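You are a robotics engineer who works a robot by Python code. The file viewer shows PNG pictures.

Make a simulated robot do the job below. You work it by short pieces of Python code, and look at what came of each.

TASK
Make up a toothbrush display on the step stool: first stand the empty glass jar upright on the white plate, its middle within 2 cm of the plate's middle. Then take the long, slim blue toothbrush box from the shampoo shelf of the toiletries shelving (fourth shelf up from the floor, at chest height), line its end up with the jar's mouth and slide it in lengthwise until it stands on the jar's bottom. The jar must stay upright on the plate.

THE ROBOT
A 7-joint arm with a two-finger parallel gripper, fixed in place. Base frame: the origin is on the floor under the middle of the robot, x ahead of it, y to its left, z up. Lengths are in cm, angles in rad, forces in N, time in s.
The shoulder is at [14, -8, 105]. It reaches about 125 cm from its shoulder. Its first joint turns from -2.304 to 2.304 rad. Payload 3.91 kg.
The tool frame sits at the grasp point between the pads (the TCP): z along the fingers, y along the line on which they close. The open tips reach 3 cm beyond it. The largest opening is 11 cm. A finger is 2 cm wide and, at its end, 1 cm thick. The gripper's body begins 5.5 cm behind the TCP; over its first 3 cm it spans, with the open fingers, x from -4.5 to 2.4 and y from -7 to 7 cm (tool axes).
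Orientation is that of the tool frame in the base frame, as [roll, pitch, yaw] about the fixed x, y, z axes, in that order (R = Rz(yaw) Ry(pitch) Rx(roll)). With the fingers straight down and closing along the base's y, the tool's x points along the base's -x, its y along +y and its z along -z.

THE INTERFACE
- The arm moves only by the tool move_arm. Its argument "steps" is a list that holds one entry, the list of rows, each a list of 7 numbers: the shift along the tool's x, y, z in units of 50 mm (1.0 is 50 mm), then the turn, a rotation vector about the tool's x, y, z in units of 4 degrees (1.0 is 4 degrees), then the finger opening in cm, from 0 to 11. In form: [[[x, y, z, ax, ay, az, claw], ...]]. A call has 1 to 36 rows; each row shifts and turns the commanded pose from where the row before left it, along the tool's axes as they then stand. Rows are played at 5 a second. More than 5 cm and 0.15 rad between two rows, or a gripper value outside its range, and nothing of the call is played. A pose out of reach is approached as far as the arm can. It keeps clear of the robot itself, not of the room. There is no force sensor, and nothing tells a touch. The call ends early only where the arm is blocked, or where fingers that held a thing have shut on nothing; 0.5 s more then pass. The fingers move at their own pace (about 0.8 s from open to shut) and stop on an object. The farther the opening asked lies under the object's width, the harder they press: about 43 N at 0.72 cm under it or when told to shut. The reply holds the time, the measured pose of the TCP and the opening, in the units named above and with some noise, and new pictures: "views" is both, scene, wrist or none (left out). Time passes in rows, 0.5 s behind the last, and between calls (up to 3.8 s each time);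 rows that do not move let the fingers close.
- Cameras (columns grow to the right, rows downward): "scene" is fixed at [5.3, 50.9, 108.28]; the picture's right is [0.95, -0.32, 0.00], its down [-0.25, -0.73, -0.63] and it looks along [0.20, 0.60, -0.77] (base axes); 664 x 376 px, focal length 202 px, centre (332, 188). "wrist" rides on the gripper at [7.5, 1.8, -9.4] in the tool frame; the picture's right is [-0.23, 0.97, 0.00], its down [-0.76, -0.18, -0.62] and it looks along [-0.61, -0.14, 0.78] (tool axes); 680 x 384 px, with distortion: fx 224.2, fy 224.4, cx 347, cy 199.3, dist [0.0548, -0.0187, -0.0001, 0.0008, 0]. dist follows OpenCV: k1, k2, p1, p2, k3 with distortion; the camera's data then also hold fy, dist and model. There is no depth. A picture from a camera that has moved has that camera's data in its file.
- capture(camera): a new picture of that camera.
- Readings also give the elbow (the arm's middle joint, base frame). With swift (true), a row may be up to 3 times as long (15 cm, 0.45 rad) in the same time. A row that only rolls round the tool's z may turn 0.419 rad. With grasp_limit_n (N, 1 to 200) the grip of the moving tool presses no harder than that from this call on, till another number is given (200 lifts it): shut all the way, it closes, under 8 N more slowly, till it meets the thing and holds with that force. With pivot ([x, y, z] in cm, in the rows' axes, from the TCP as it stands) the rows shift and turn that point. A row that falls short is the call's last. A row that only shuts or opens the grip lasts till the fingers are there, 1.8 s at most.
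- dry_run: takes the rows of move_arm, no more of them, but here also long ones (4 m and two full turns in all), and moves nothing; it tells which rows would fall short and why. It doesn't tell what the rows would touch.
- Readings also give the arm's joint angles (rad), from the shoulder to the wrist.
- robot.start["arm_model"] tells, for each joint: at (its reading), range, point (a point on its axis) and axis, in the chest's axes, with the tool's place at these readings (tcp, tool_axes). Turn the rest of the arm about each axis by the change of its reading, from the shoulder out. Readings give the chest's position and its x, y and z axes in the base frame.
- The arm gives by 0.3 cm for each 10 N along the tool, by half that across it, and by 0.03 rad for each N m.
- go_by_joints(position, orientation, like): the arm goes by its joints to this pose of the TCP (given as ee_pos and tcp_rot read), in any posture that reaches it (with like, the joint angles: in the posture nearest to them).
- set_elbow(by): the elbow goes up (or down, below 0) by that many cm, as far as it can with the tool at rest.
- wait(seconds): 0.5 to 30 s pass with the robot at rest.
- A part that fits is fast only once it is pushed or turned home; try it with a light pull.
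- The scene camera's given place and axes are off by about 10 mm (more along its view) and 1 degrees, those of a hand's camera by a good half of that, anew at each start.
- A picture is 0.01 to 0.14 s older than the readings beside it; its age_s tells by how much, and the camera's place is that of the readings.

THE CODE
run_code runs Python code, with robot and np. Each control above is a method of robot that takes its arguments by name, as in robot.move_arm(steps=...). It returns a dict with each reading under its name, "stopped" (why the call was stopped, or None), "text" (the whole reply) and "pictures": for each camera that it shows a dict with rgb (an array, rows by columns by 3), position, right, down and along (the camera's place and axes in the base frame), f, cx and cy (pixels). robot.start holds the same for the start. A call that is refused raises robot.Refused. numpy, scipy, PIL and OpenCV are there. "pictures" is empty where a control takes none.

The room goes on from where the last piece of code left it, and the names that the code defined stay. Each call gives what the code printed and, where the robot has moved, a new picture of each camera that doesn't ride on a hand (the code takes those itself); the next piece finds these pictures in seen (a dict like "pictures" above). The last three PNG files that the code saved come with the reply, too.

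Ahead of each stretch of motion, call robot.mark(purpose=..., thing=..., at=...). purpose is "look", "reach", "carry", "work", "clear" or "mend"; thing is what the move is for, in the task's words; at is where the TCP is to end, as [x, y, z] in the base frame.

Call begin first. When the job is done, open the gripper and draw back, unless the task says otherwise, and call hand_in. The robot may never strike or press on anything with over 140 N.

Request:
begin()

```text
The code runs in /workdir/runs/start0.
t: 0.0
ee_pos: [-3.84, 44.69, 157.36]
tcp_rot: [3.141, 0.001, 3.141]
gripper_width: 10.98
joint angles: [-1.723, 0.094, 0.199, 1.168, -0.019, 1.881, 1.916]
elbow: [11.69, 1.04, 158.56]
chest position: [13.93, -0.0, 104.94]
chest axes: [[1.0, 0.0, 0.0], [0.0, 1.0, 0.0], [0.0, 0.0, 1.0]]
at 0 s; pictures: scene
```

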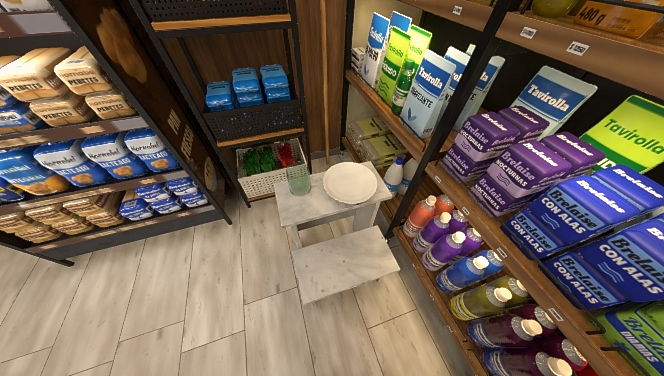

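```python
from PIL import Image
import cv2
print(robot.start.keys())
print(robot.start['text'])
print(robot.start['arm_model'])
r=robot.capture(camera='wrist')
print(r['text'])
w=r['pictures']['wrist']
print({k:v for k,v in w.items() if k!='rgb'})
Image.fromarray(w['rgb']).resize((1360,768),Image.LANCZOS).save('w0.png')
r=robot.capture(camera='scene')
s=r['pictures']['scene']
print({k:v for k,v in s.items() if k!='rgb'})
Image.fromarray(s['rgb']).resize((1992,1128),Image.LANCZOS).save('s0.png')
w0=w;s0=s
```

```text
dict_keys(['stopped', 'text', 't', 'ee_pos', 'tcp_rot', 'gripper_width', 'joint angles', 'elbow', 'chest position', 'chest axes', 'pictures', 'arm_model'])
t: 0.0
ee_pos: [-3.84, 44.69, 157.36]
tcp_rot: [3.141, 0.001, 3.141]
gripper_width: 10.98
joint angles: [-1.723, 0.094, 0.199, 1.168, -0.019, 1.881, 1.916]
elbow: [11.69, 1.04, 158.56]
chest position: [13.93, -0.0, 104.94]
chest axes: [[1.0, 0.0, 0.0], [0.0, 1.0, 0.0], [0.0, 0.0, 1.0]]
{'at': [-1.72316, 0.09477, 0.19862, 1.16728, -0.01937, 1.88129, 1.9155], 'range': [[-2.25147, 2.25147], [-1.46608, 2.05949], [-2.56563, 2.56563], [0.03491, 2.56563], [-2.86234, 2.86234], [-2.00713, 2.00713], [-3.00197, 3.00197]], 'point': [[0.0, -8.0, -16.98], [0.0, -8.0, 0.02], [-0.23, -6.48, 16.17], [-2.31, 1.23, 53.44], [-6.9, 14.29, 62.56], [-17.8, 44.72, 72.94], [-17.81, 44.72, 65.94]], 'axis': [[0.0, 0.0, -1.0], [-0.9884, -0.1518, 0.0], [-0.0144, 0.0936, 0.9955], [-0.9391, -0.343, 0.0187], [-0.3213, 0.8963, 0.3056], [-0.9413, -0.3375, 0.0003], [-0.0003, 0.0, -1.0]], 'slides': [False, False, False, False, False, False, False], 'tcp': [-17.81, 44.72, 52.44], 'tool_axes': [[-1.0, 0.0004, 0.0003], [0.0004, 1.0, 0.0], [-0.0003, 0.0, -1.0]]}
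taken
{'position': array([-11.35,  46.45, 166.79]), 'right': array([ 2.273e-01,  9.739e-01, -5.000e-04]), 'down': array([ 0.7614, -0.1774,  0.6235]), 'along': array([ 0.6071, -0.1421, -0.7819]), 'f': 224.2, 'cx': 347.0, 'cy': 199.3, 'fy': 224.4, 'dist': array([ 0.0548, -0.0187, -0.0001,  0.0008,  0.    ]), 'model': 'radial', 'age_s': 0.044}
{'position': array([  5.3 ,  50.9 , 108.28]), 'right': array([ 0.9483, -0.3175,  0.    ]), 'down': array([-0.246 , -0.7347, -0.6322]), 'along': array([ 0.2007,  0.5995, -0.7748]), 'f': 201.6, 'cx': 332.0, 'cy': 188.0, 'age_s': 0.061}
at 0 s; pictures: w0.png, s0.png
```

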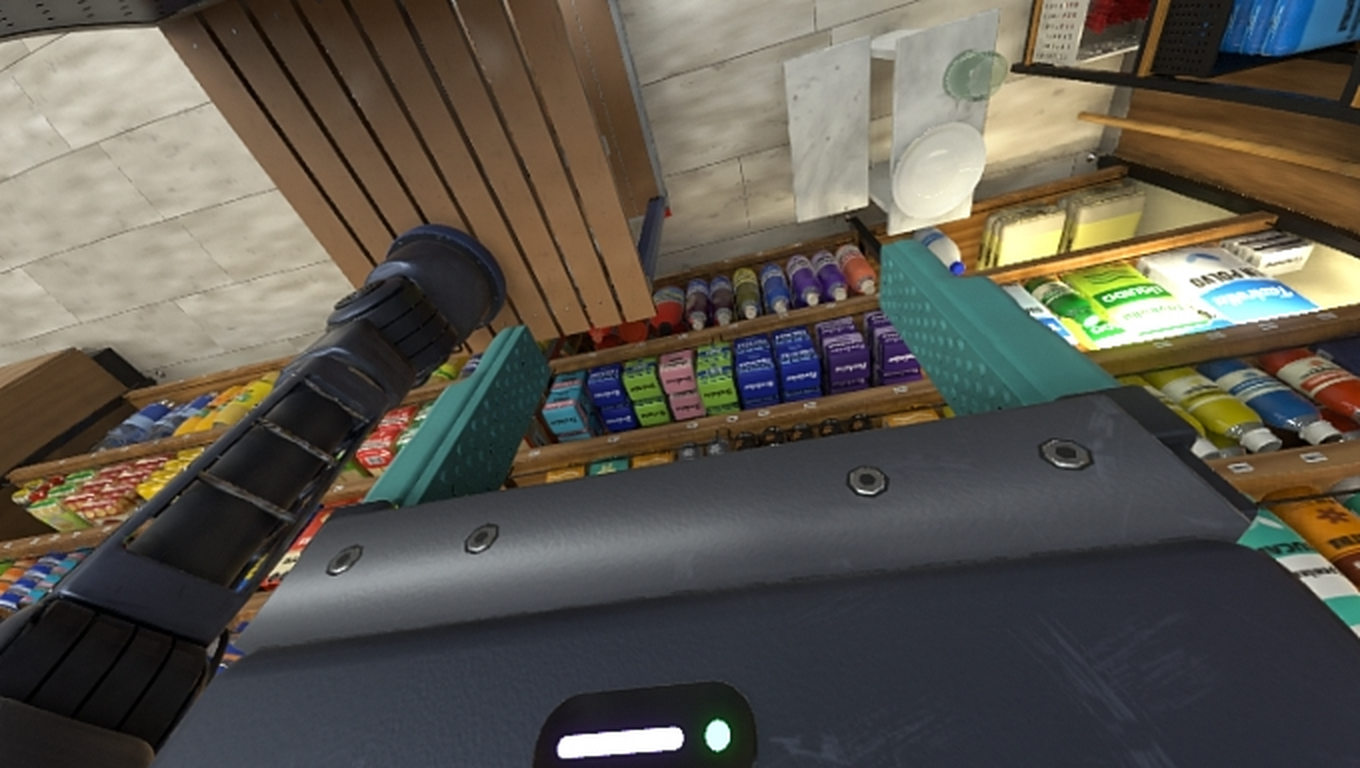

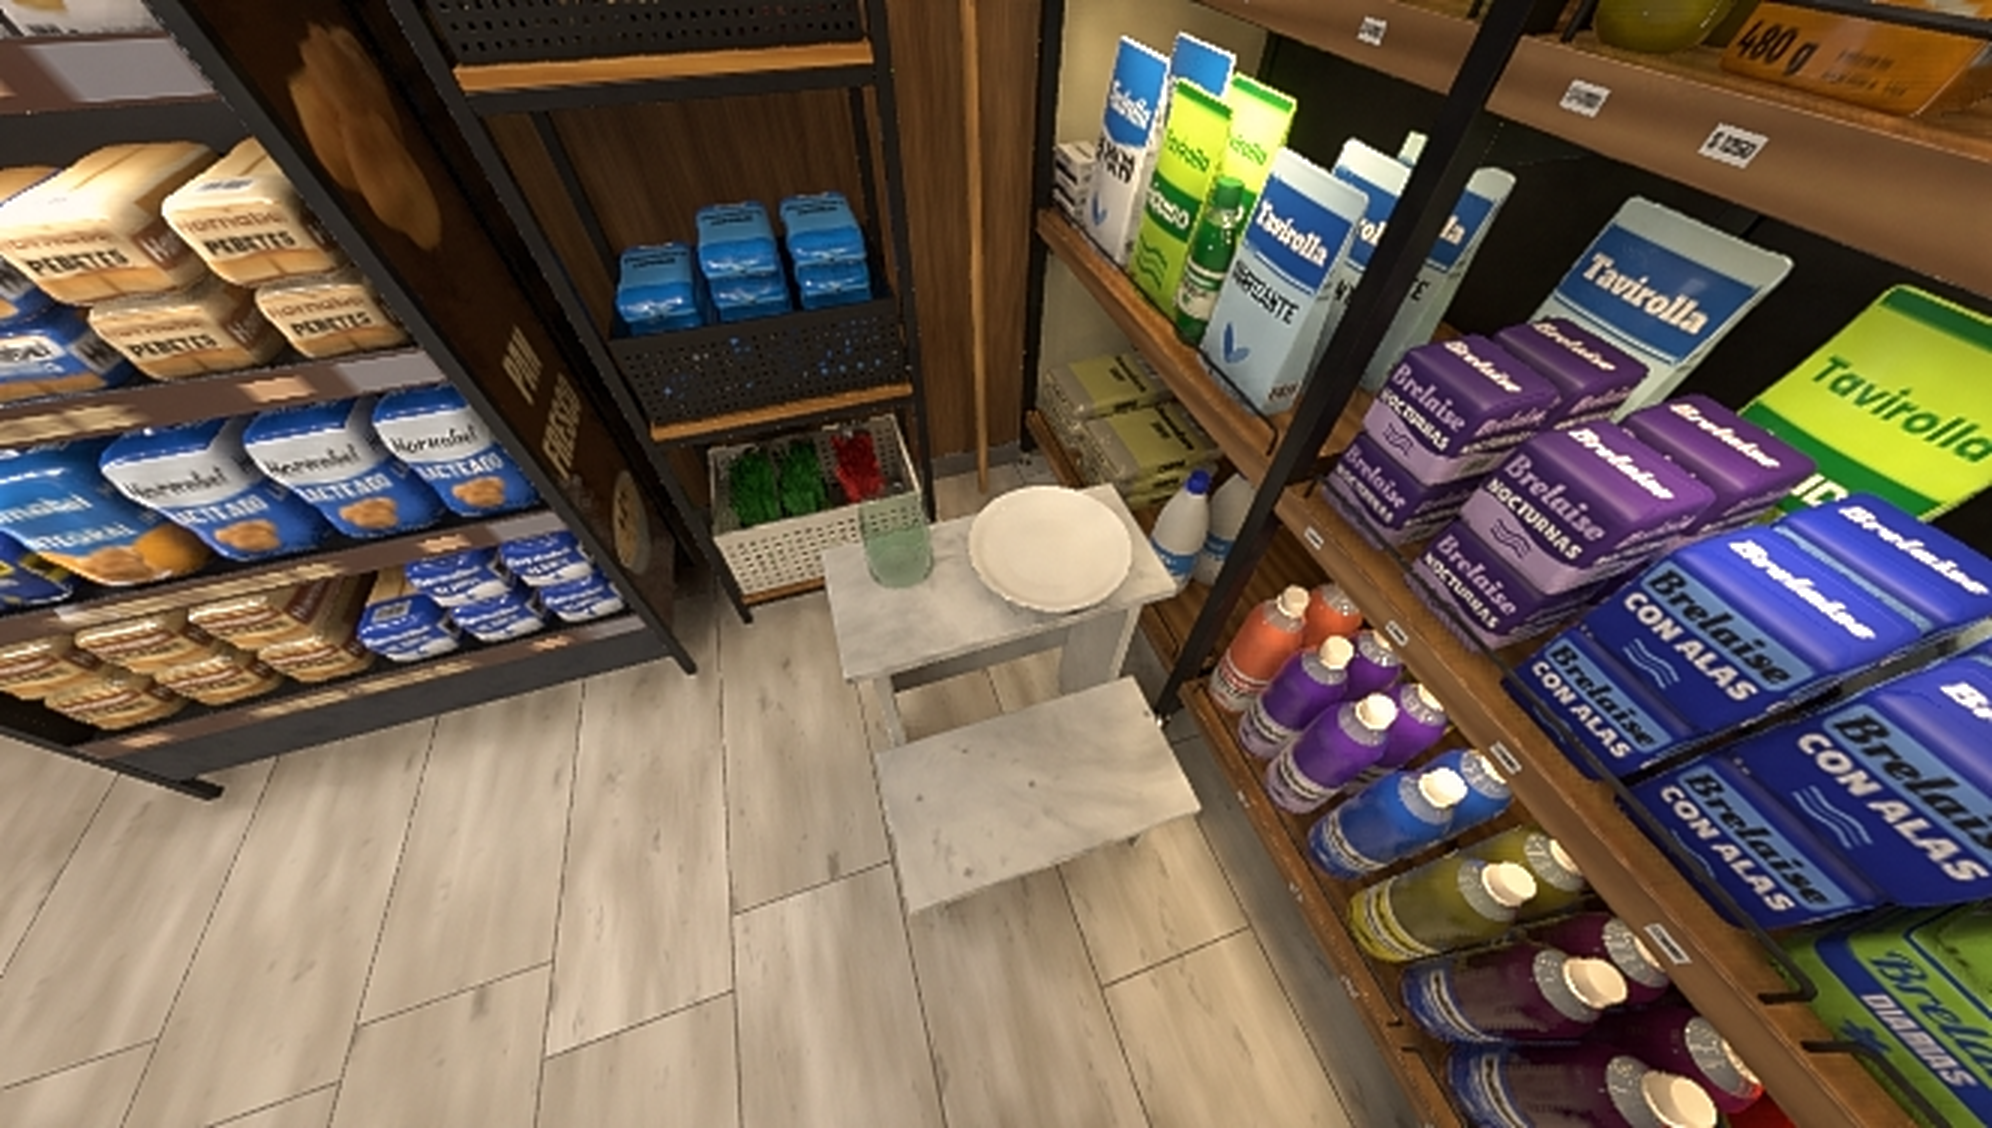

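```python
from scipy.spatial.transform import Rotation as Rot
def ray(c,u,v):
    if 'dist' in c:
        K=np.array([[c['f'],0,c['cx']],[0,c['fy'],c['cy']],[0,0,1]])
        p=cv2.undistortPointsIter(np.array([[[u,v]]],float),K,np.array(c['dist']),None,None,(3,50,1e-9))[0,0]
    else: p=np.array([(u-c['cx'])/c['f'],(v-c['cy'])/c['f']])
    d=p[0]*np.array(c['right'])+p[1]*np.array(c['down'])+np.array(c['along'])
    return np.array(c['position']),d/np.linalg.norm(d)
def proj(c,P):
    P=np.atleast_2d(np.array(P,float))-c['position']
    q=np.stack([P@c['right'],P@c['down'],P@c['along']],1)
    K=np.array([[c['f'],0,c['cx']],[0,c.get('fy',c['f']),c['cy']],[0,0,1]])
    return cv2.projectPoints(q,np.zeros(3),np.zeros(3),K,np.array(c.get('dist',np.zeros(5))))[0][:,0]
def tri(*obs):
    A=np.zeros((3,3));b=np.zeros(3);rs=[]
    for c,u,v in obs:
        o,d=ray(c,u,v);M=np.eye(3)-np.outer(d,d);A+=M;b+=M@o;rs.append((o,M))
    P=np.linalg.solve(A,b)
    return P.round(2),[round(np.linalg.norm(M@(P-o)),2) for o,M in rs]
def onplane(c,u,v,val,ax=2):
    o,d=ray(c,u,v);return (o+d*(val-o[ax])/d[ax]).round(2)
def crop(c,x0,y0,x1,y1,name,k=8,grid=10,pts=None):
    im=cv2.resize(c['rgb'][y0:y1,x0:x1],None,fx=k,fy=k,interpolation=cv2.INTER_CUBIC).copy()
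    if grid:
        for x in range(-(-x0//grid)*grid,x1,grid):
            X=int((x-x0+.5)*k);cv2.line(im,(X,0),(X,8),(255,0,0),1);cv2.putText(im,str(x),(X-12,20),0,.4,(255,0,0),1)
            for y in range(-(-y0//grid)*grid,y1,grid):
                cv2.circle(im,(X,int((y-y0+.5)*k)),1,(255,0,0),-1)
        for y in range(-(-y0//grid)*grid,y1,grid):
            Y=int((y-y0+.5)*k);cv2.line(im,(0,Y),(8,Y),(255,0,0),1);cv2.putText(im,str(y),(10,Y+4),0,.4,(255,0,0),1)
    if pts is not None:
        for u,v in pts: cv2.circle(im,(int((u-x0+.5)*k),int((v-y0+.5)*k)),2,(255,0,255),-1)
    Image.fromarray(im).save(name)
crop(s0,265,150,405,310,'a.png',k=7)
crop(w0,385,0,515,125,'b.png',k=9)
```

```text
at 0 s; pictures: a.png, b.png
```

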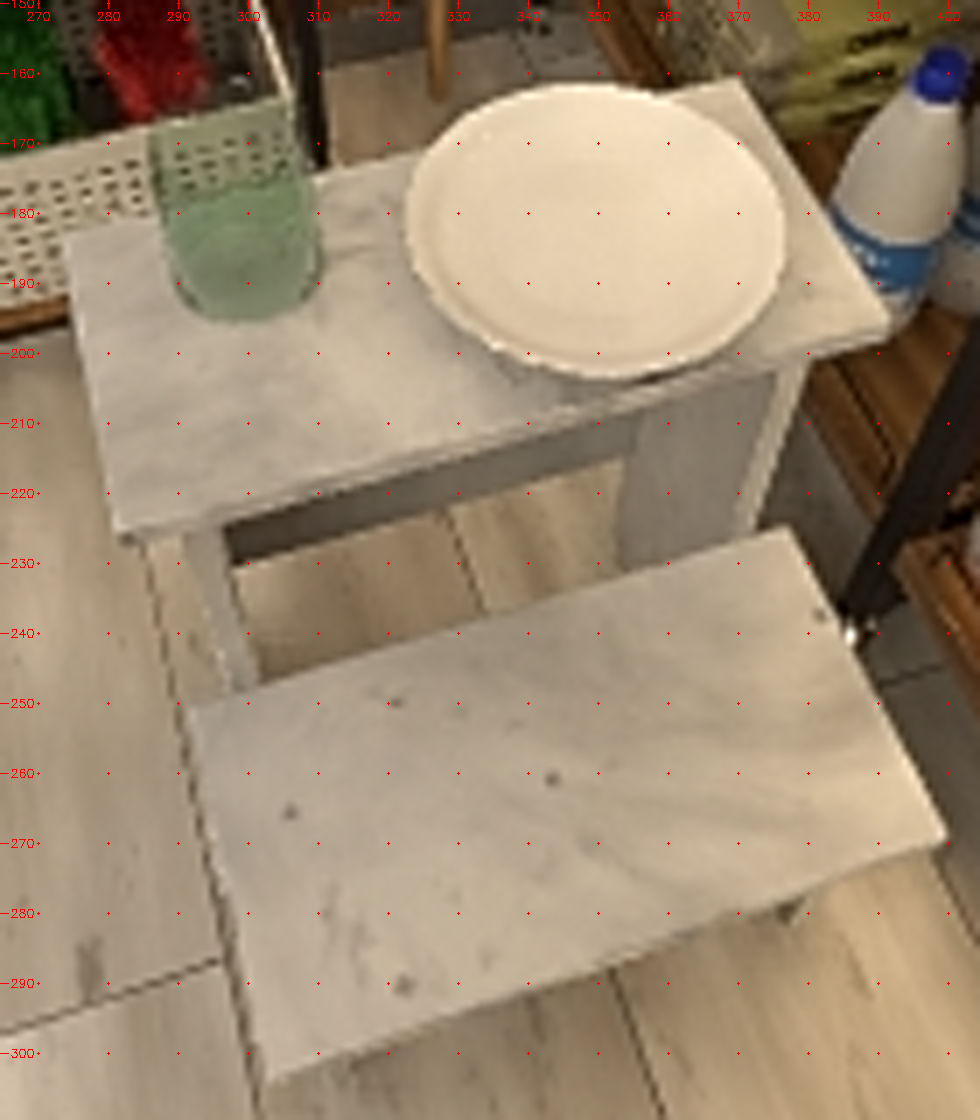

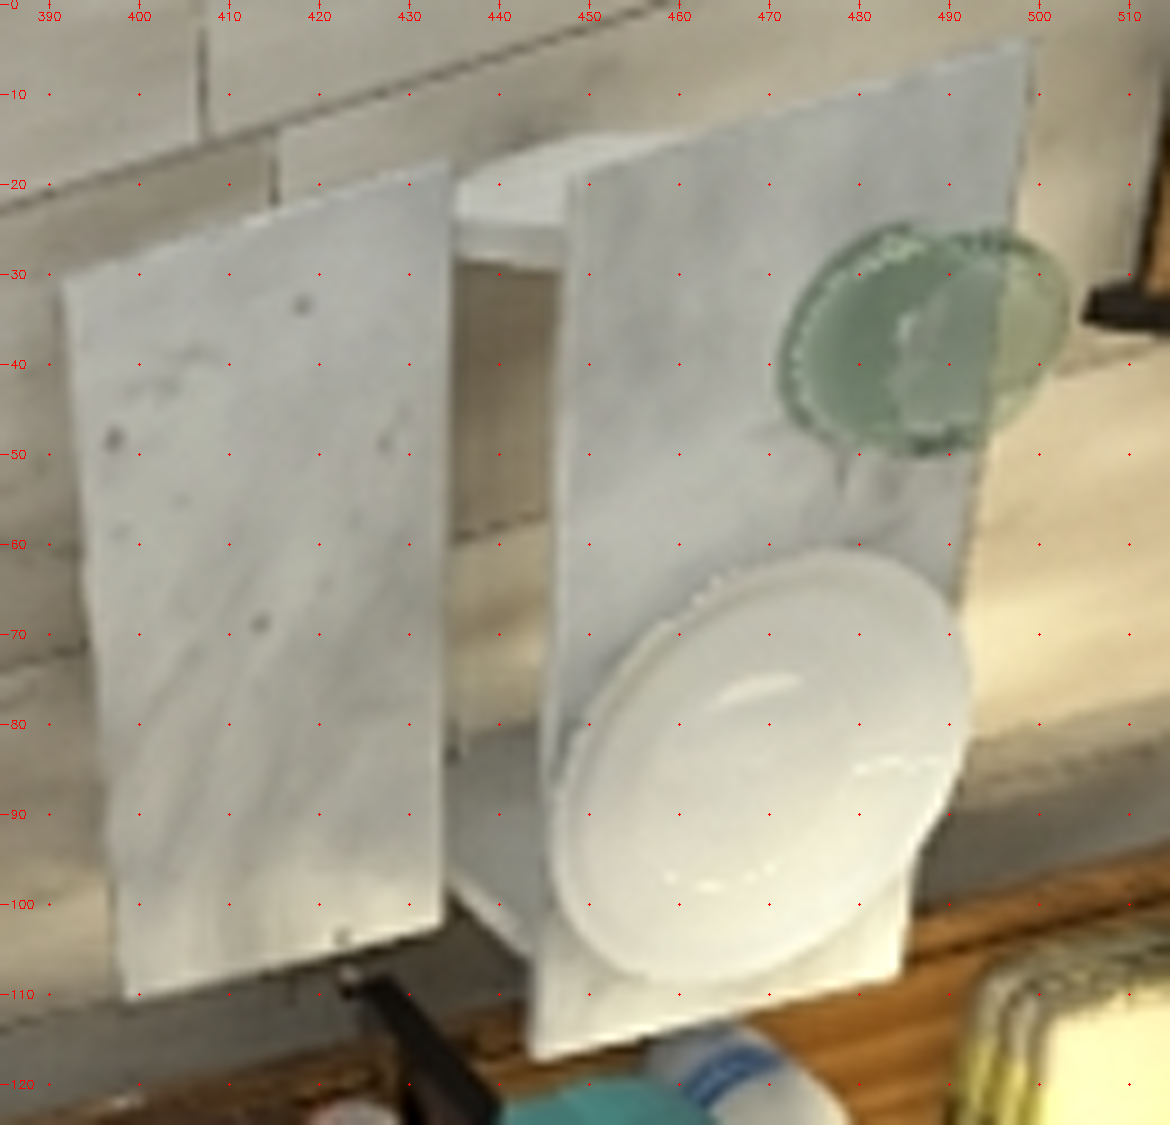

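```python
pairs={'top_near_left':((281.3,225),(448,19.3)),'top_far_left':((273.5,184),(499,3.5)),'top_far_right':((369.5,161),(484.5,107.5)),'top_near_right':((391.8,195.8),(444,117)),
'low_nl':((303,304),(391.5,31)),'low_fl':((291.5,251.3),(434.5,17)),'low_fr':((377,225),(433.7,102)),'low_nr':((399.7,269),(398.5,110.5)),
'sp1':((321,250),(418.2,33.3)),'sp2':((343.5,260.8),(413.5,68.8)),'sp3':((322.3,290.4),(397.2,48.2)),'sp1b':((306,265.6),(418.2,33.3)),'sp1c':((321,250),(427.2,48.8)),'sp4':((381.6,237.3),(422.5,103.6))}
for k,(a,b) in pairs.items(): print(k,tri((s0,*a),(w0,*b)))
print('plate',tri((s0,349.5,182),(w0,469,85)))
print('jarbase',tri((s0,300,187),(w0,481,37.5)))
```

```text
top_near_left (array([-0.43, 84.92, 51.92]), [np.float64(0.62), np.float64(0.62)])
top_far_left (array([ -0.48, 103.69,  50.89]), [np.float64(0.62), np.float64(0.62)])
top_far_right (array([ 38.27, 103.37,  51.7 ]), [np.float64(0.62), np.float64(0.62)])
top_near_right (array([37.79, 84.38, 52.51]), [np.float64(0.51), np.float64(0.51)])
low_nl (array([-0.45, 66.85, 25.1 ]), [np.float64(0.31), np.float64(0.31)])
low_fl (array([-0.68, 87.23, 25.81]), [np.float64(0.43), np.float64(0.43)])
low_fr (array([38.02, 86.6 , 27.79]), [np.float64(0.46), np.float64(0.46)])
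low_nr (array([35.97, 65.64, 32.72]), [np.float64(0.29), np.float64(0.29)])
sp1 (array([ 5.86, 75.91, 43.83]), [np.float64(4.37), np.float64(4.37)])
sp2 (array([18.43, 76.4 , 26.77]), [np.float64(0.38), np.float64(0.38)])
sp3 (array([ 7.45, 69.21, 23.91]), [np.float64(0.33), np.float64(0.33)])
sp1b (array([ 3.7 , 79.52, 25.9 ]), [np.float64(0.41), np.float64(0.41)])
sp1c (array([11.13, 83.54, 26.78]), [np.float64(0.39), np.float64(0.39)])
sp4 (array([36.49, 79.81, 29.93]), [np.float64(0.33), np.float64(0.33)])
plate (array([26.09, 95.  , 52.13]), [np.float64(0.74), np.float64(0.74)])
jarbase (array([ 8.52, 97.54, 52.94]), [np.float64(0.49), np.float64(0.49)])
at 0 s; pictures: none, as the robot has not moved
```

```python
def cap(cam,n=6):
    ps=[robot.capture(camera=cam)['pictures'][cam] for _ in range(n)]
    c=dict(ps[-1]);c['rgb']=np.mean([p['rgb'].astype(float) for p in ps],0).round().astype(np.uint8)
    for k in('position','right','down','along'): c[k]=np.mean([p[k] for p in ps],0)
    return c
s0=cap('scene',10);w0=cap('wrist',10)
c=dict(s0);c['rgb']=(255*(s0['rgb']/255.)**0.6).astype(np.uint8)
crop(c,270,135,330,205,'a.png',k=14)
im=np.rot90(w0['rgb'],2)
Image.fromarray(im).resize((2040,1152),Image.LANCZOS).save('b.png')
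am=robot.start['arm_model'];CH=np.array(robot.start['chest position'])
Q0=np.array(am['at']);PT=np.array(am['point']);AX=np.array(am['axis']);AX/=np.linalg.norm(AX,axis=1)[:,None];RG=np.array(am['range'])
def fk(q):
    R=np.eye(3);t=np.zeros(3);pts=[]
    for i in range(7):
        pts.append(R@PT[i]+t+CH)
        Ri=Rot.from_rotvec(AX[i]*(q[i]-Q0[i])).as_matrix()
        t=R@(PT[i]-Ri@PT[i])+t;R=R@Ri
    return R@np.array(am['tcp'])+t+CH,R@np.array(am['tool_axes']).T,np.array(pts)
print(fk(Q0)); print(fk(np.zeros(7)))
print(robot.capture(camera='scene').keys())
```

```text
(array([ -3.88,  44.72, 157.38]), array([[-1.e+00,  4.e-04, -3.e-04],
       [ 4.e-04,  1.e+00,  0.e+00],
       [ 3.e-04,  0.e+00, -1.e+00]]), array([[ 13.93,  -8.  ,  87.96],
       [ 13.93,  -8.  , 104.96],
       [ 13.7 ,  -6.48, 121.11],
       [ 11.62,   1.23, 158.38],
       [  7.03,  14.29, 167.5 ],
       [ -3.87,  44.72, 177.88],
       [ -3.88,  44.72, 170.88]]))
(array([ 13.92592168,  -7.99776303, 229.45339732]), array([[ 1.00000012e+00, -8.02758269e-05, -5.45172648e-05],
       [ 8.02736182e-05,  1.00000008e+00, -4.07005974e-05],
       [ 5.45205362e-05,  4.05762223e-05,  1.00000004e+00]]), array([[ 13.93      ,  -8.        ,  87.96      ],
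       [ 13.93      ,  -8.        , 104.96      ],
       [ 13.93215533,  -8.00340398, 121.18300169],
       [ 18.39474832,  -7.99767911, 159.0367813 ],
       [ 13.94013676,  -7.99674053, 175.00432761],
       [ 13.93375645,  -8.00436611, 208.95339536],
       [ 13.93070766,  -7.99721487, 215.95339818]]))
dict_keys(['stopped', 'text', 'taken', 'pictures'])
at 0 s; pictures: a.png
```

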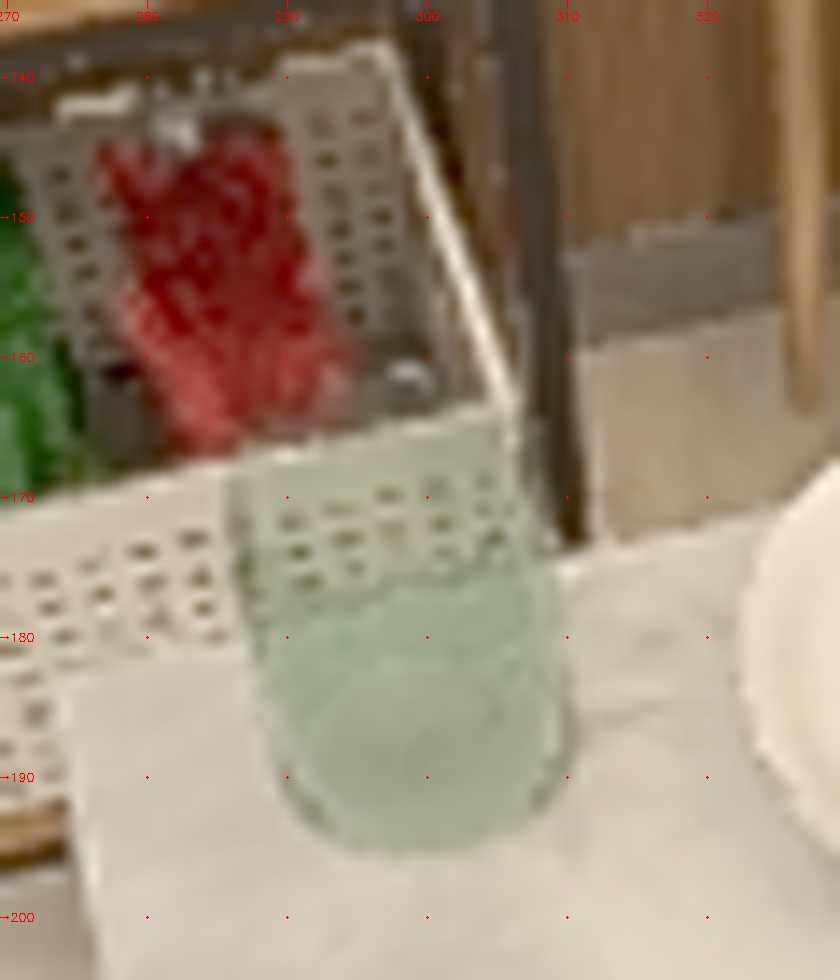

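```python
Image.fromarray(np.rot90(w0['rgb'],2)).resize((2040,1152),Image.LANCZOS).save('w0r.png')
print('jar top',tri((s0,296.3,168.8),(w0,493,37)))
print('jar base',onplane(s0,299.8,187,51.5))
for p in [(286,170),(307,168),(289,187),(310.5,186)]: print(onplane(s0,*p,61 if p[1]<180 else 52))
for p in [(322.5,182),(376.5,183),(349,161.5),(351,203.5)]: print('plate',onplane(s0,*p,53.5))
print('post foot',onplane(s0,386,240,0),onplane(w0,423,108,0))
print('rack foot',onplane(s0,249,207,0), onplane(s0,231,224,0),onplane(s0,72,265,0),'broom',onplane(s0,327,163,0))
for z in (72,75,78):
  print('bench',z,onplane(w0,327,158,z),onplane(w0,278,0,z),onplane(w0,82,15,z),onplane(w0,222,140,z))
```

```text
jar top (array([ 8.24, 98.  , 61.57]), [np.float64(0.76), np.float64(0.76)])
jar base [ 9.01 99.01 51.5 ]
[ 5.71 99.44 61.  ]
[12.44 98.16 61.  ]
[ 5.27 99.83 52.  ]
[12.77 97.82 52.  ]
plate [17.14 97.01 53.5 ]
plate [35.33 90.42 53.5 ]
plate [ 30.09 103.91  53.5 ]
plate [23.34 85.04 53.5 ]
post foot [50.47 88.42 -0.  ] [49.66 87.56  0.  ]
rack foot [-22.33 136.68   0.  ] [-33.53 127.43  -0.  ] [-113.63  128.5     0.  ] broom [ 37.59 159.5   -0.  ]
bench 72 [35.92 25.7  72.  ] [-19.68  26.28  72.  ] [-30.47 -36.41  72.  ] [ 17.23 -16.86  72.  ]
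bench 75 [34.43 26.35 75.  ] [-19.42  26.92  75.  ] [-29.87 -33.79  75.  ] [ 16.33 -14.86  75.  ]
bench 78 [32.93 27.01 78.  ] [-19.15  27.56  78.  ] [-29.26 -31.17  78.  ] [ 15.42 -12.86  78.  ]
at 0 s; pictures: none, as the robot has not moved
```

View /workdir/runs/start0/w0r.png

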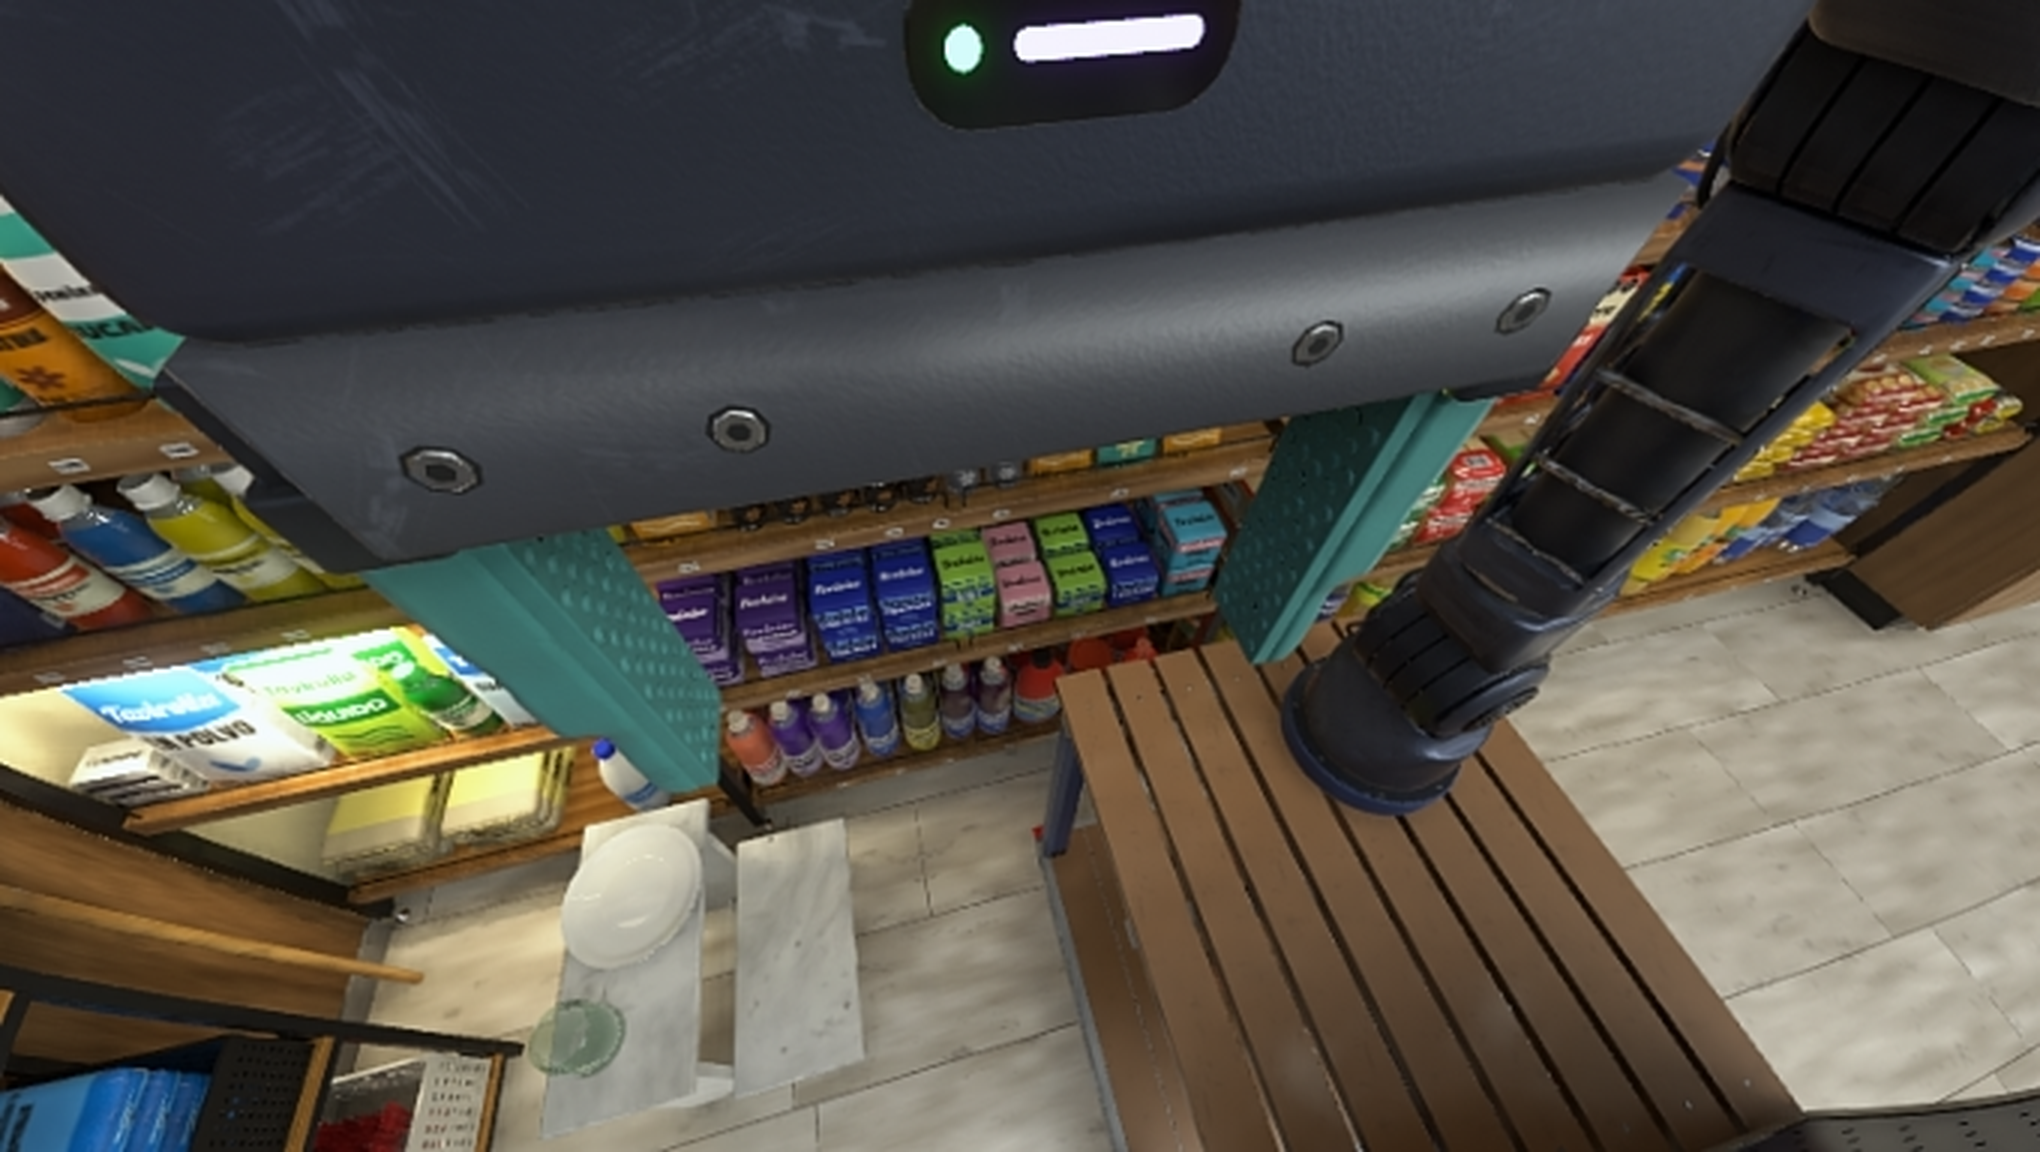

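```python
from scipy.spatial.transform import Slerp, RotationSpline
from scipy.interpolate import CubicSpline, PchipInterpolator
def Rtool(z,x):
    z=np.array(z,float);z/=np.linalg.norm(z);x=np.array(x,float);x-=z*(x@z);x/=np.linalg.norm(x)
    return np.stack([x,np.cross(z,x),z],1)
def Rtilt(t,az=90,top=False):
    t=np.radians(t);a=np.radians(az);h=np.array([np.cos(a),np.sin(a),0]);Z=np.array([0,0,1.])
    return Rtool(h*np.sin(t)-Z*np.cos(t),(1 if top else -1)*(h*np.cos(t)+Z*np.sin(t)))
cur={'p':np.array(robot.start['ee_pos']),'R':Rot.from_euler('xyz',robot.start['tcp_rot']).as_matrix(),'g':11.0}
def plan(wps,v=4.6,w=0.13,acc=3,dec=3,st=None):
    st=st or cur
    P=np.array([st['p']]+[x[0] for x in wps],float);Rs=Rot.from_matrix([st['R']]+[x[1] for x in wps]);G=np.array([st['g']]+[x[2] for x in wps],float)
    d=np.maximum(np.maximum(np.linalg.norm(np.diff(P,axis=0),axis=1)/v,(Rs[:-1].inv()*Rs[1:]).magnitude()/w),1e-3)
    k=np.r_[0,np.cumsum(d)]
    fp=PchipInterpolator(k,P);fr=RotationSpline(k,Rs) if len(k)>2 else Slerp(k,Rs)
    u=np.linspace(0,k[-1],600);pp=fp(u);rr=fr(u)
    ds=np.maximum(np.linalg.norm(np.diff(pp,axis=0),axis=1)/v,(rr[:-1].inv()*rr[1:]).magnitude()/w)+1e-9
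    S=np.r_[0,np.cumsum(ds)]
    n=1
    while True:
        i=np.arange(n);sp=np.minimum(1,np.minimum((i+1)/(acc+1),(n-i)/(dec+1)))
        if sp.sum()>=S[-1]:break
        n+=1
    uu=np.clip(np.interp(np.cumsum(sp)/sp.sum()*S[-1],S,u),0,k[-1])
    return [(fp(x),fr(x).as_matrix(),float(np.interp(x,k,G))) for x in uu]
def rows_of(path,st=None):
    st=st or cur;p=st['p'];R=st['R'];rows=[]
    for p2,R2,g in path:
        rows.append([float(x) for x in np.r_[R.T@(p2-p)/5,Rot.from_matrix(R.T@R2).as_rotvec()/np.radians(4),g]]);p=p2;R=R2
    return rows
def dry(path):
    print(len(path),'rows:',robot.dry_run(steps=[rows_of(path)])['text'])
log=[]
def go(path,**kw):
    r=robot.move_arm(steps=[rows_of(path)],**kw)
    cur['p'],cur['R'],cur['g']=path[-1];log.append(r)
    Rm=Rot.from_euler('xyz',r['tcp_rot']).as_matrix()
    print(r['text'],'\nstopped',r['stopped'],'| pos err',(np.array(r['ee_pos'])-cur['p']).round(2),'rot err',Rot.from_matrix(Rm@cur['R'].T).as_rotvec().round(3))
    return r
pa=plan([([8,79,77],Rtilt(26),11)],dec=2)
dry(pa)
dry(pa+[(np.array([8.5,98,58.]),Rtilt(38),11),(np.array([26,95,59.]),Rtilt(38),11)])
```

```text
22 rows: every row is in reach
24 rows: every row is in reach
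at 0 s; pictures: scene
```

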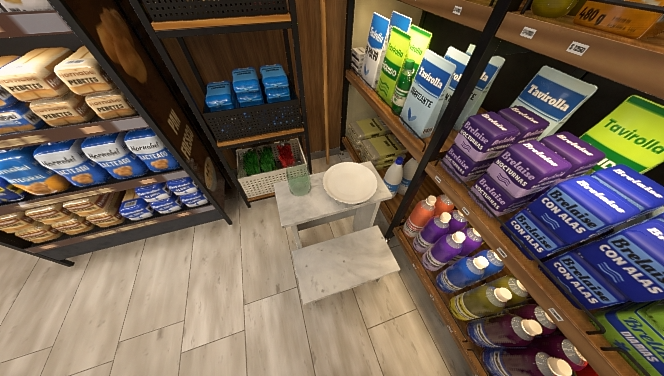

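```python
robot.mark(purpose='reach',thing='empty glass jar',at=[8.5,98,58])
r=go(pa)
w1=cap('wrist',8)
Image.fromarray(np.rot90(w1['rgb'],2)).resize((1700,960),Image.LANCZOS).save('w1.png')
```

```text
t: 5.0
ee_pos: [7.96, 79.22, 77.1]
tcp_rot: [3.137, 0.454, -1.574]
gripper_width: 10.98
joint angles: [-1.55, 0.935, 0.138, 1.599, -0.677, 0.199, 0.677]
elbow: [14.45, 38.24, 133.59]
joints allow a turn about the tool's z of: [3.84, -4.014]
chest position: [13.93, 0.01, 104.94]
chest axes: [[1.0, 0.0, 0.0], [0.0, 1.0, -0.0001], [0.0, 0.0001, 1.0]] 
stopped None | pos err [-0.04  0.22  0.1 ] rot err [ 0.     0.004 -0.001]
at 5 s; pictures: scene, w1.png
```

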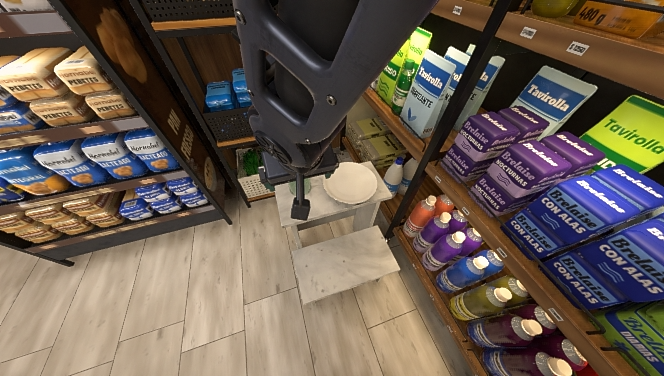

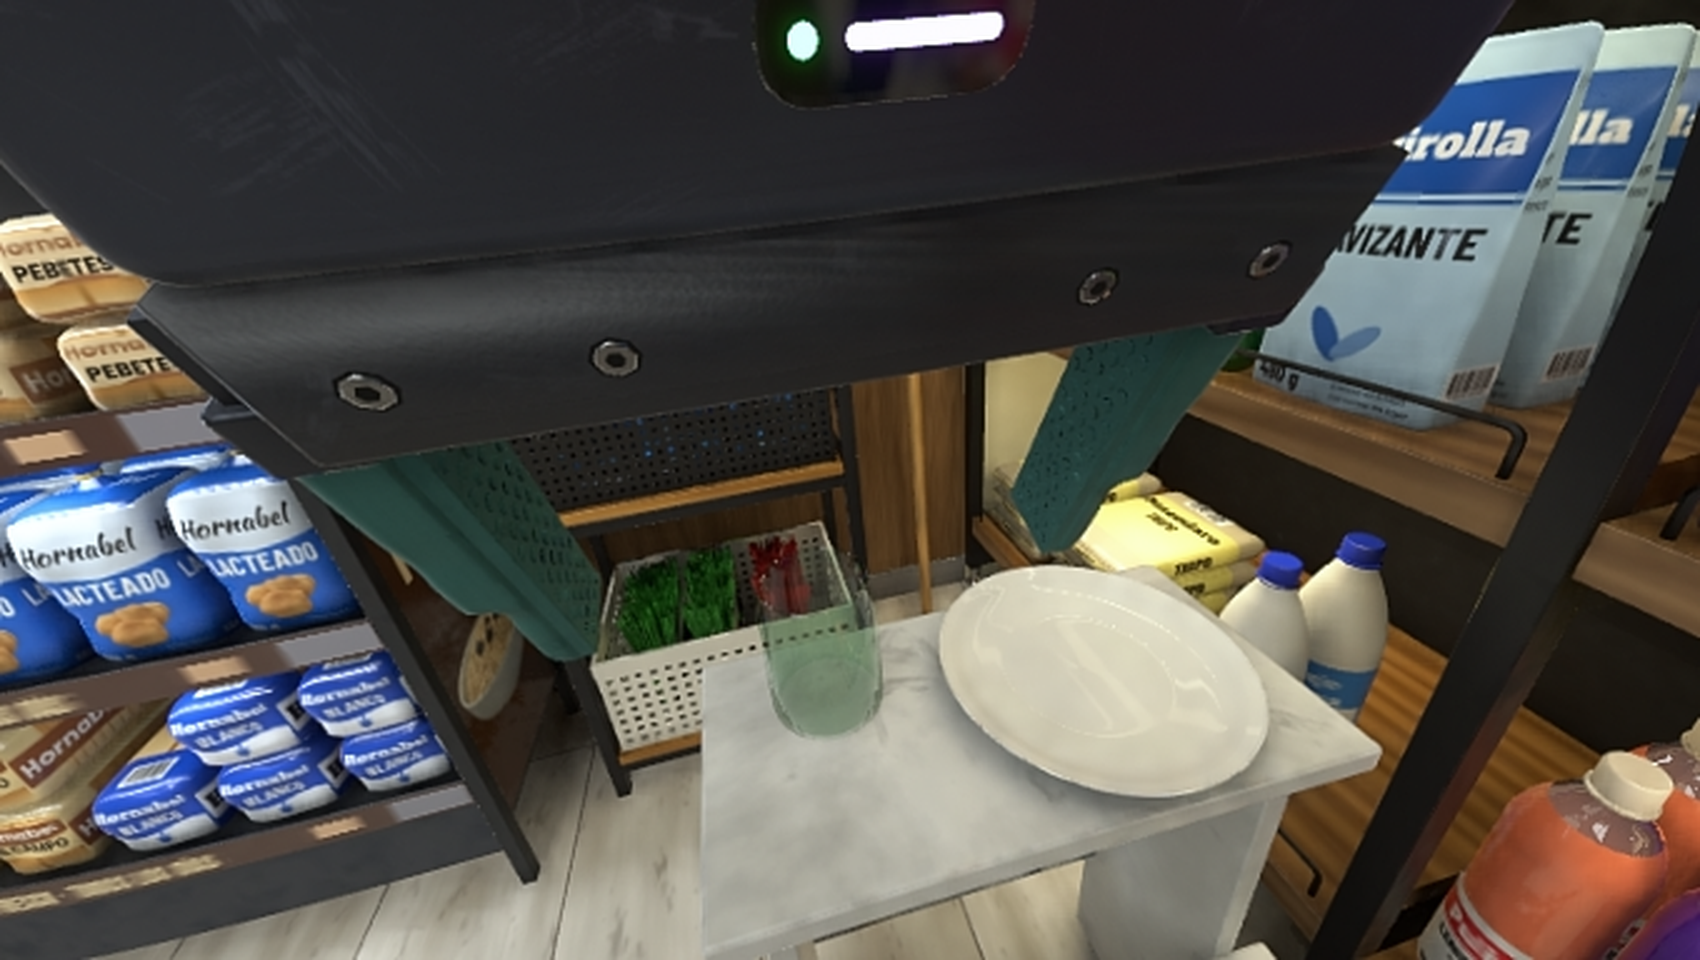

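```python
def flip(c):
    d=dict(c);d['rgb']=np.ascontiguousarray(np.rot90(c['rgb'],2));d['right']=-c['right'];d['down']=-c['down'];d['cx']=679-c['cx'];d['cy']=383-c['cy'];d['dist']=c['dist']*np.array([1,1,-1,-1,1]);return d
def tag(c,r):
    c['tp']=np.array(r['ee_pos']);c['tR']=Rot.from_euler('xyz',r['tcp_rot']).as_matrix();return c
f0=tag(flip(w0),robot.start);f1=tag(flip(w1),log[-1])
crop(f1,270,200,400,310,'a.png',k=9)
crop(f1,365,215,565,384,'b.png',k=6)
tips=np.array([[x,y,3] for x in(-1,1) for y in(-5.49,5.49)])
pt=proj(f1,tips@f1['tR'].T+f1['tp']);print(tips,pt)
crop(f1,200,170,450,290,'c.png',k=5,pts=pt)
```

```text
[[-1.   -5.49  3.  ]
 [-1.    5.49  3.  ]
 [ 1.   -5.49  3.  ]
 [ 1.    5.49  3.  ]] [[401.12321871 181.58359644]
 [240.81639903 212.16504593]
 [413.95315253 204.74177014]
 [239.99900835 241.08950792]]
at 5 s; pictures: a.png, b.png, c.png
```

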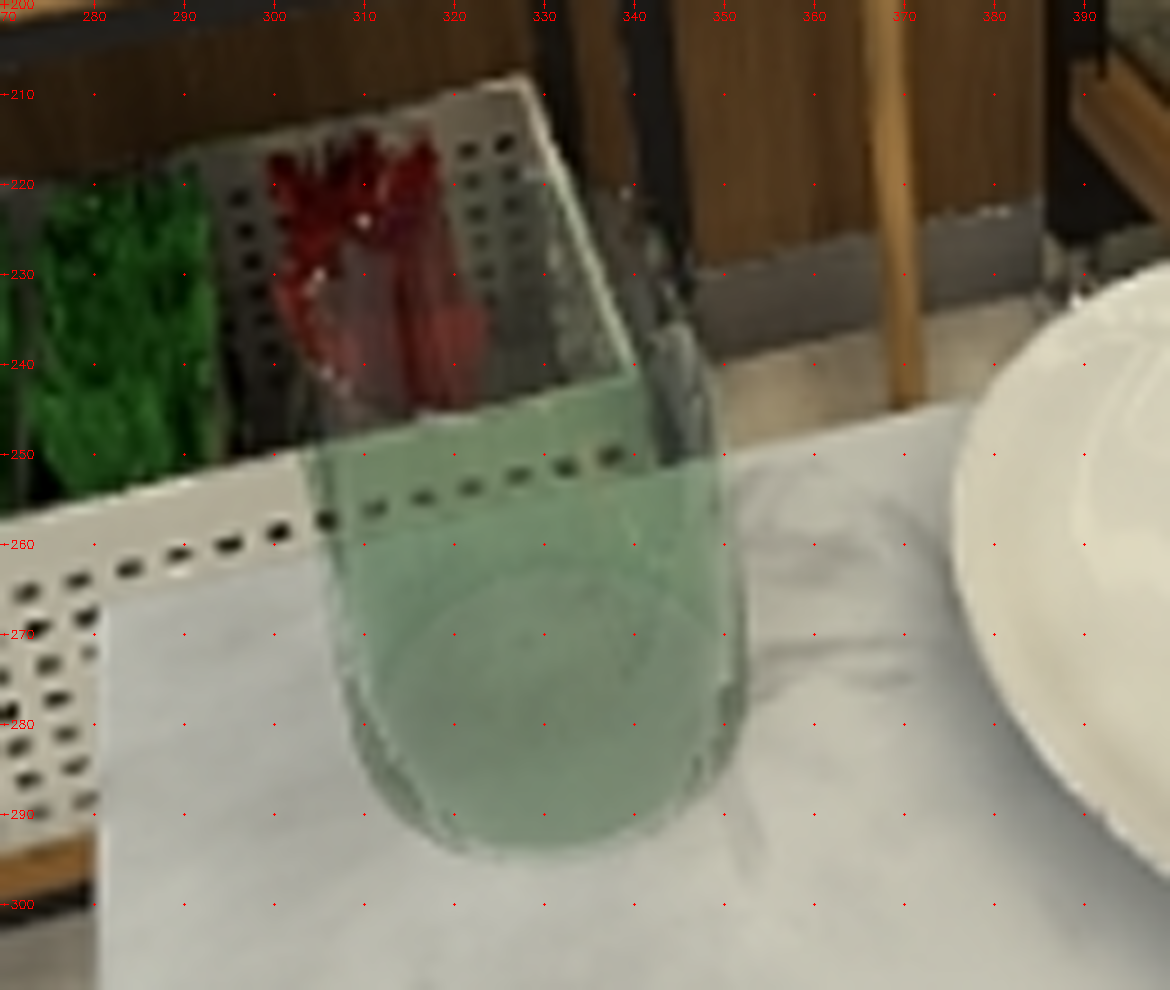

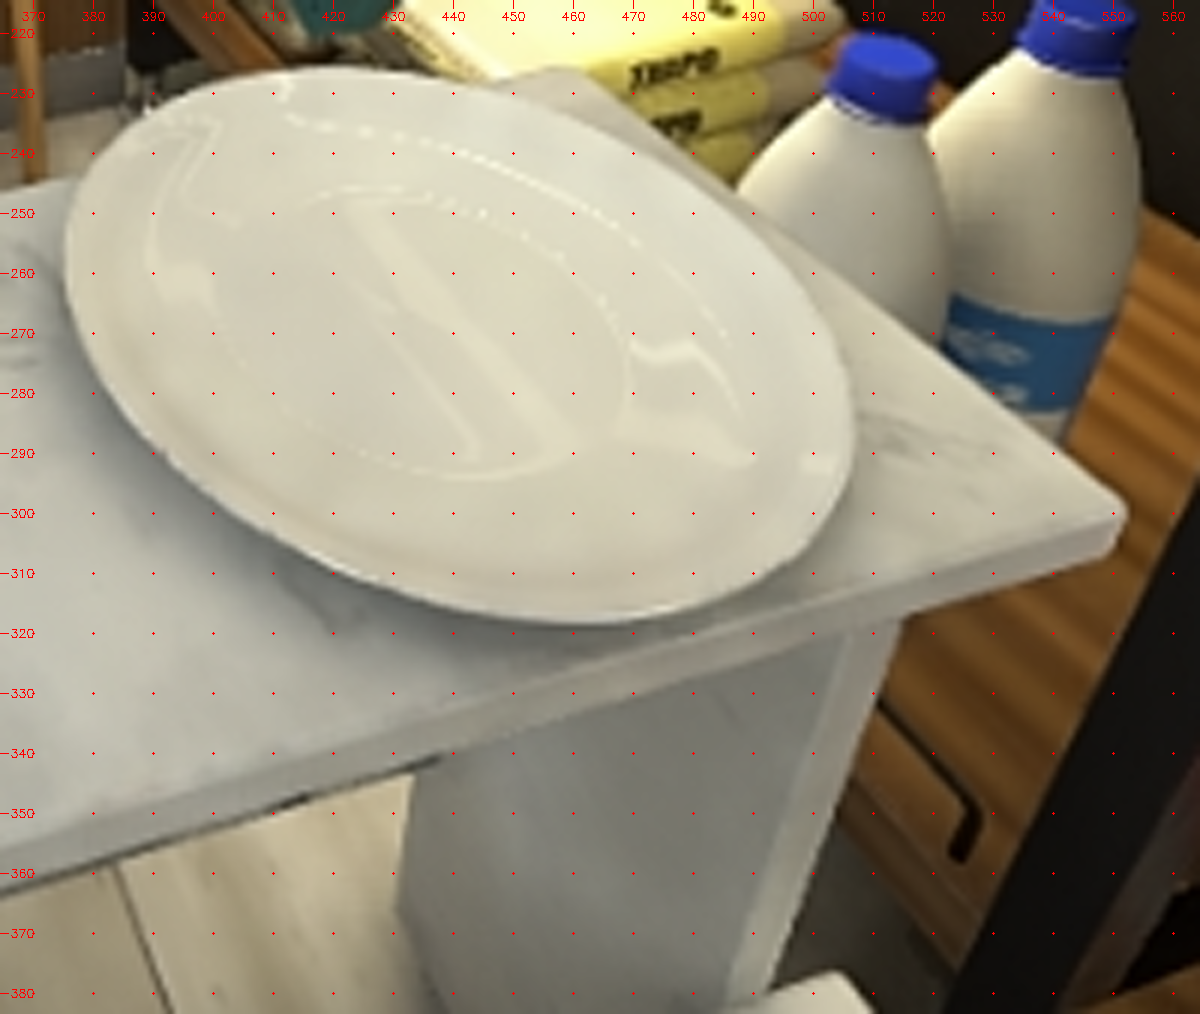

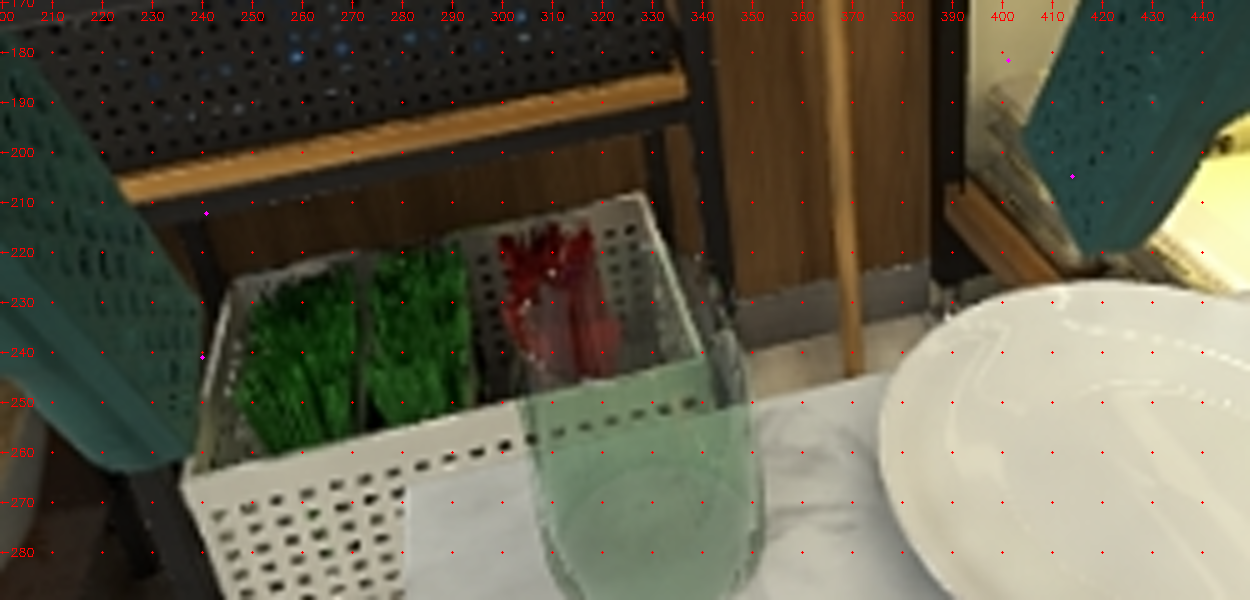

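```python
def warp_to(c,ref,k=2):
    # rotate c's picture into ref's orientation, pinhole f=224*k
    W,H=int(900*k),int(640*k);f=224*k
    uu,vv=np.meshgrid(np.arange(W),np.arange(H))
    d=((uu-W/2)/f)[...,None]*ref['right']+((vv-H/2)/f)[...,None]*ref['down']+ref['along']
    x=d@c['right'];y=d@c['down'];z=np.maximum(d@c['along'],1e-3);x=x/z;y=y/z;r2=x*x+y*y
    D=c.get('dist',np.zeros(5));s=1+D[0]*r2+D[1]*r2*r2
    mx=(x*s+2*D[2]*x*y+D[3]*(r2+2*x*x))*c['f']+c['cx'];my=(y*s+D[2]*(r2+2*y*y)+2*D[3]*x*y)*c.get('fy',c['f'])+c['cy']
    mx[r2>3.6]=-10
    return cv2.remap(c['rgb'],mx.astype('f4'),my.astype('f4'),cv2.INTER_CUBIC),mx,my
sift=cv2.SIFT_create(contrastThreshold=0.02)
def match(a,b,ref=None,tol=0.035,ratio=0.8):
    ref=ref or a
    A,ax,ay=warp_to(a,ref);B,bx,by=warp_to(b,ref)
    ka,da=sift.detectAndCompute(cv2.cvtColor(A,cv2.COLOR_RGB2GRAY),None);kb,db=sift.detectAndCompute(cv2.cvtColor(B,cv2.COLOR_RGB2GRAY),None)
    from scipy.ndimage import map_coordinates as mc
    out=[]
    for m,n in cv2.BFMatcher().knnMatch(da,db,k=2):
        if m.distance<ratio*n.distance:
            pa_=np.array(ka[m.queryIdx].pt)[::-1,None]-.25;pb=np.array(kb[m.trainIdx].pt)[::-1,None]-.25
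            ua=(mc(ax,pa_,order=1)[0],mc(ay,pa_,order=1)[0]);ub=(mc(bx,pb,order=1)[0],mc(by,pb,order=1)[0])
            if min(*ua,*ub)<3:continue
            P,e=tri((a,*ua),(b,*ub));D=min((P-a['position'])@a['along'],(P-b['position'])@b['along'])
            if D>12 and D<250 and 2*e[0]/D<tol and not any(np.hypot(ua[0]-o[0][0],ua[1]-o[0][1])<1 for o in out): out.append((ua,ub,P))
    return out
m01=match(s0,f1);print(len(m01))
m00=match(s0,f0);print(len(m00))
m10=match(f1,f0,ref=s0);print(len(m10))
def showm(a,b,ms,name):
    im=np.zeros((768,680,3),np.uint8);im[:a['rgb'].shape[0],:a['rgb'].shape[1]]=a['rgb'];im[384:384+b['rgb'].shape[0],:b['rgb'].shape[1]]=b['rgb'];im=cv2.resize(im,None,fx=1.5,fy=1.5)
    for i,(ua,ub,P) in enumerate(ms):
        for u,v in(ua,(ub[0],ub[1]+384)):
            cv2.circle(im,(int(u*1.5),int(v*1.5)),3,(255,0,0),1);cv2.putText(im,str(i),(int(u*1.5)+3,int(v*1.5)),0,.35,(255,255,0))
    Image.fromarray(im).save(name)
showm(s0,f1,m01,'a.png');showm(s0,f0,m00,'b.png')
crop(f1,195,290,345,384,'c.png',k=7)
```

```text
46
43
5
at 5 s; pictures: a.png, b.png, c.png
```

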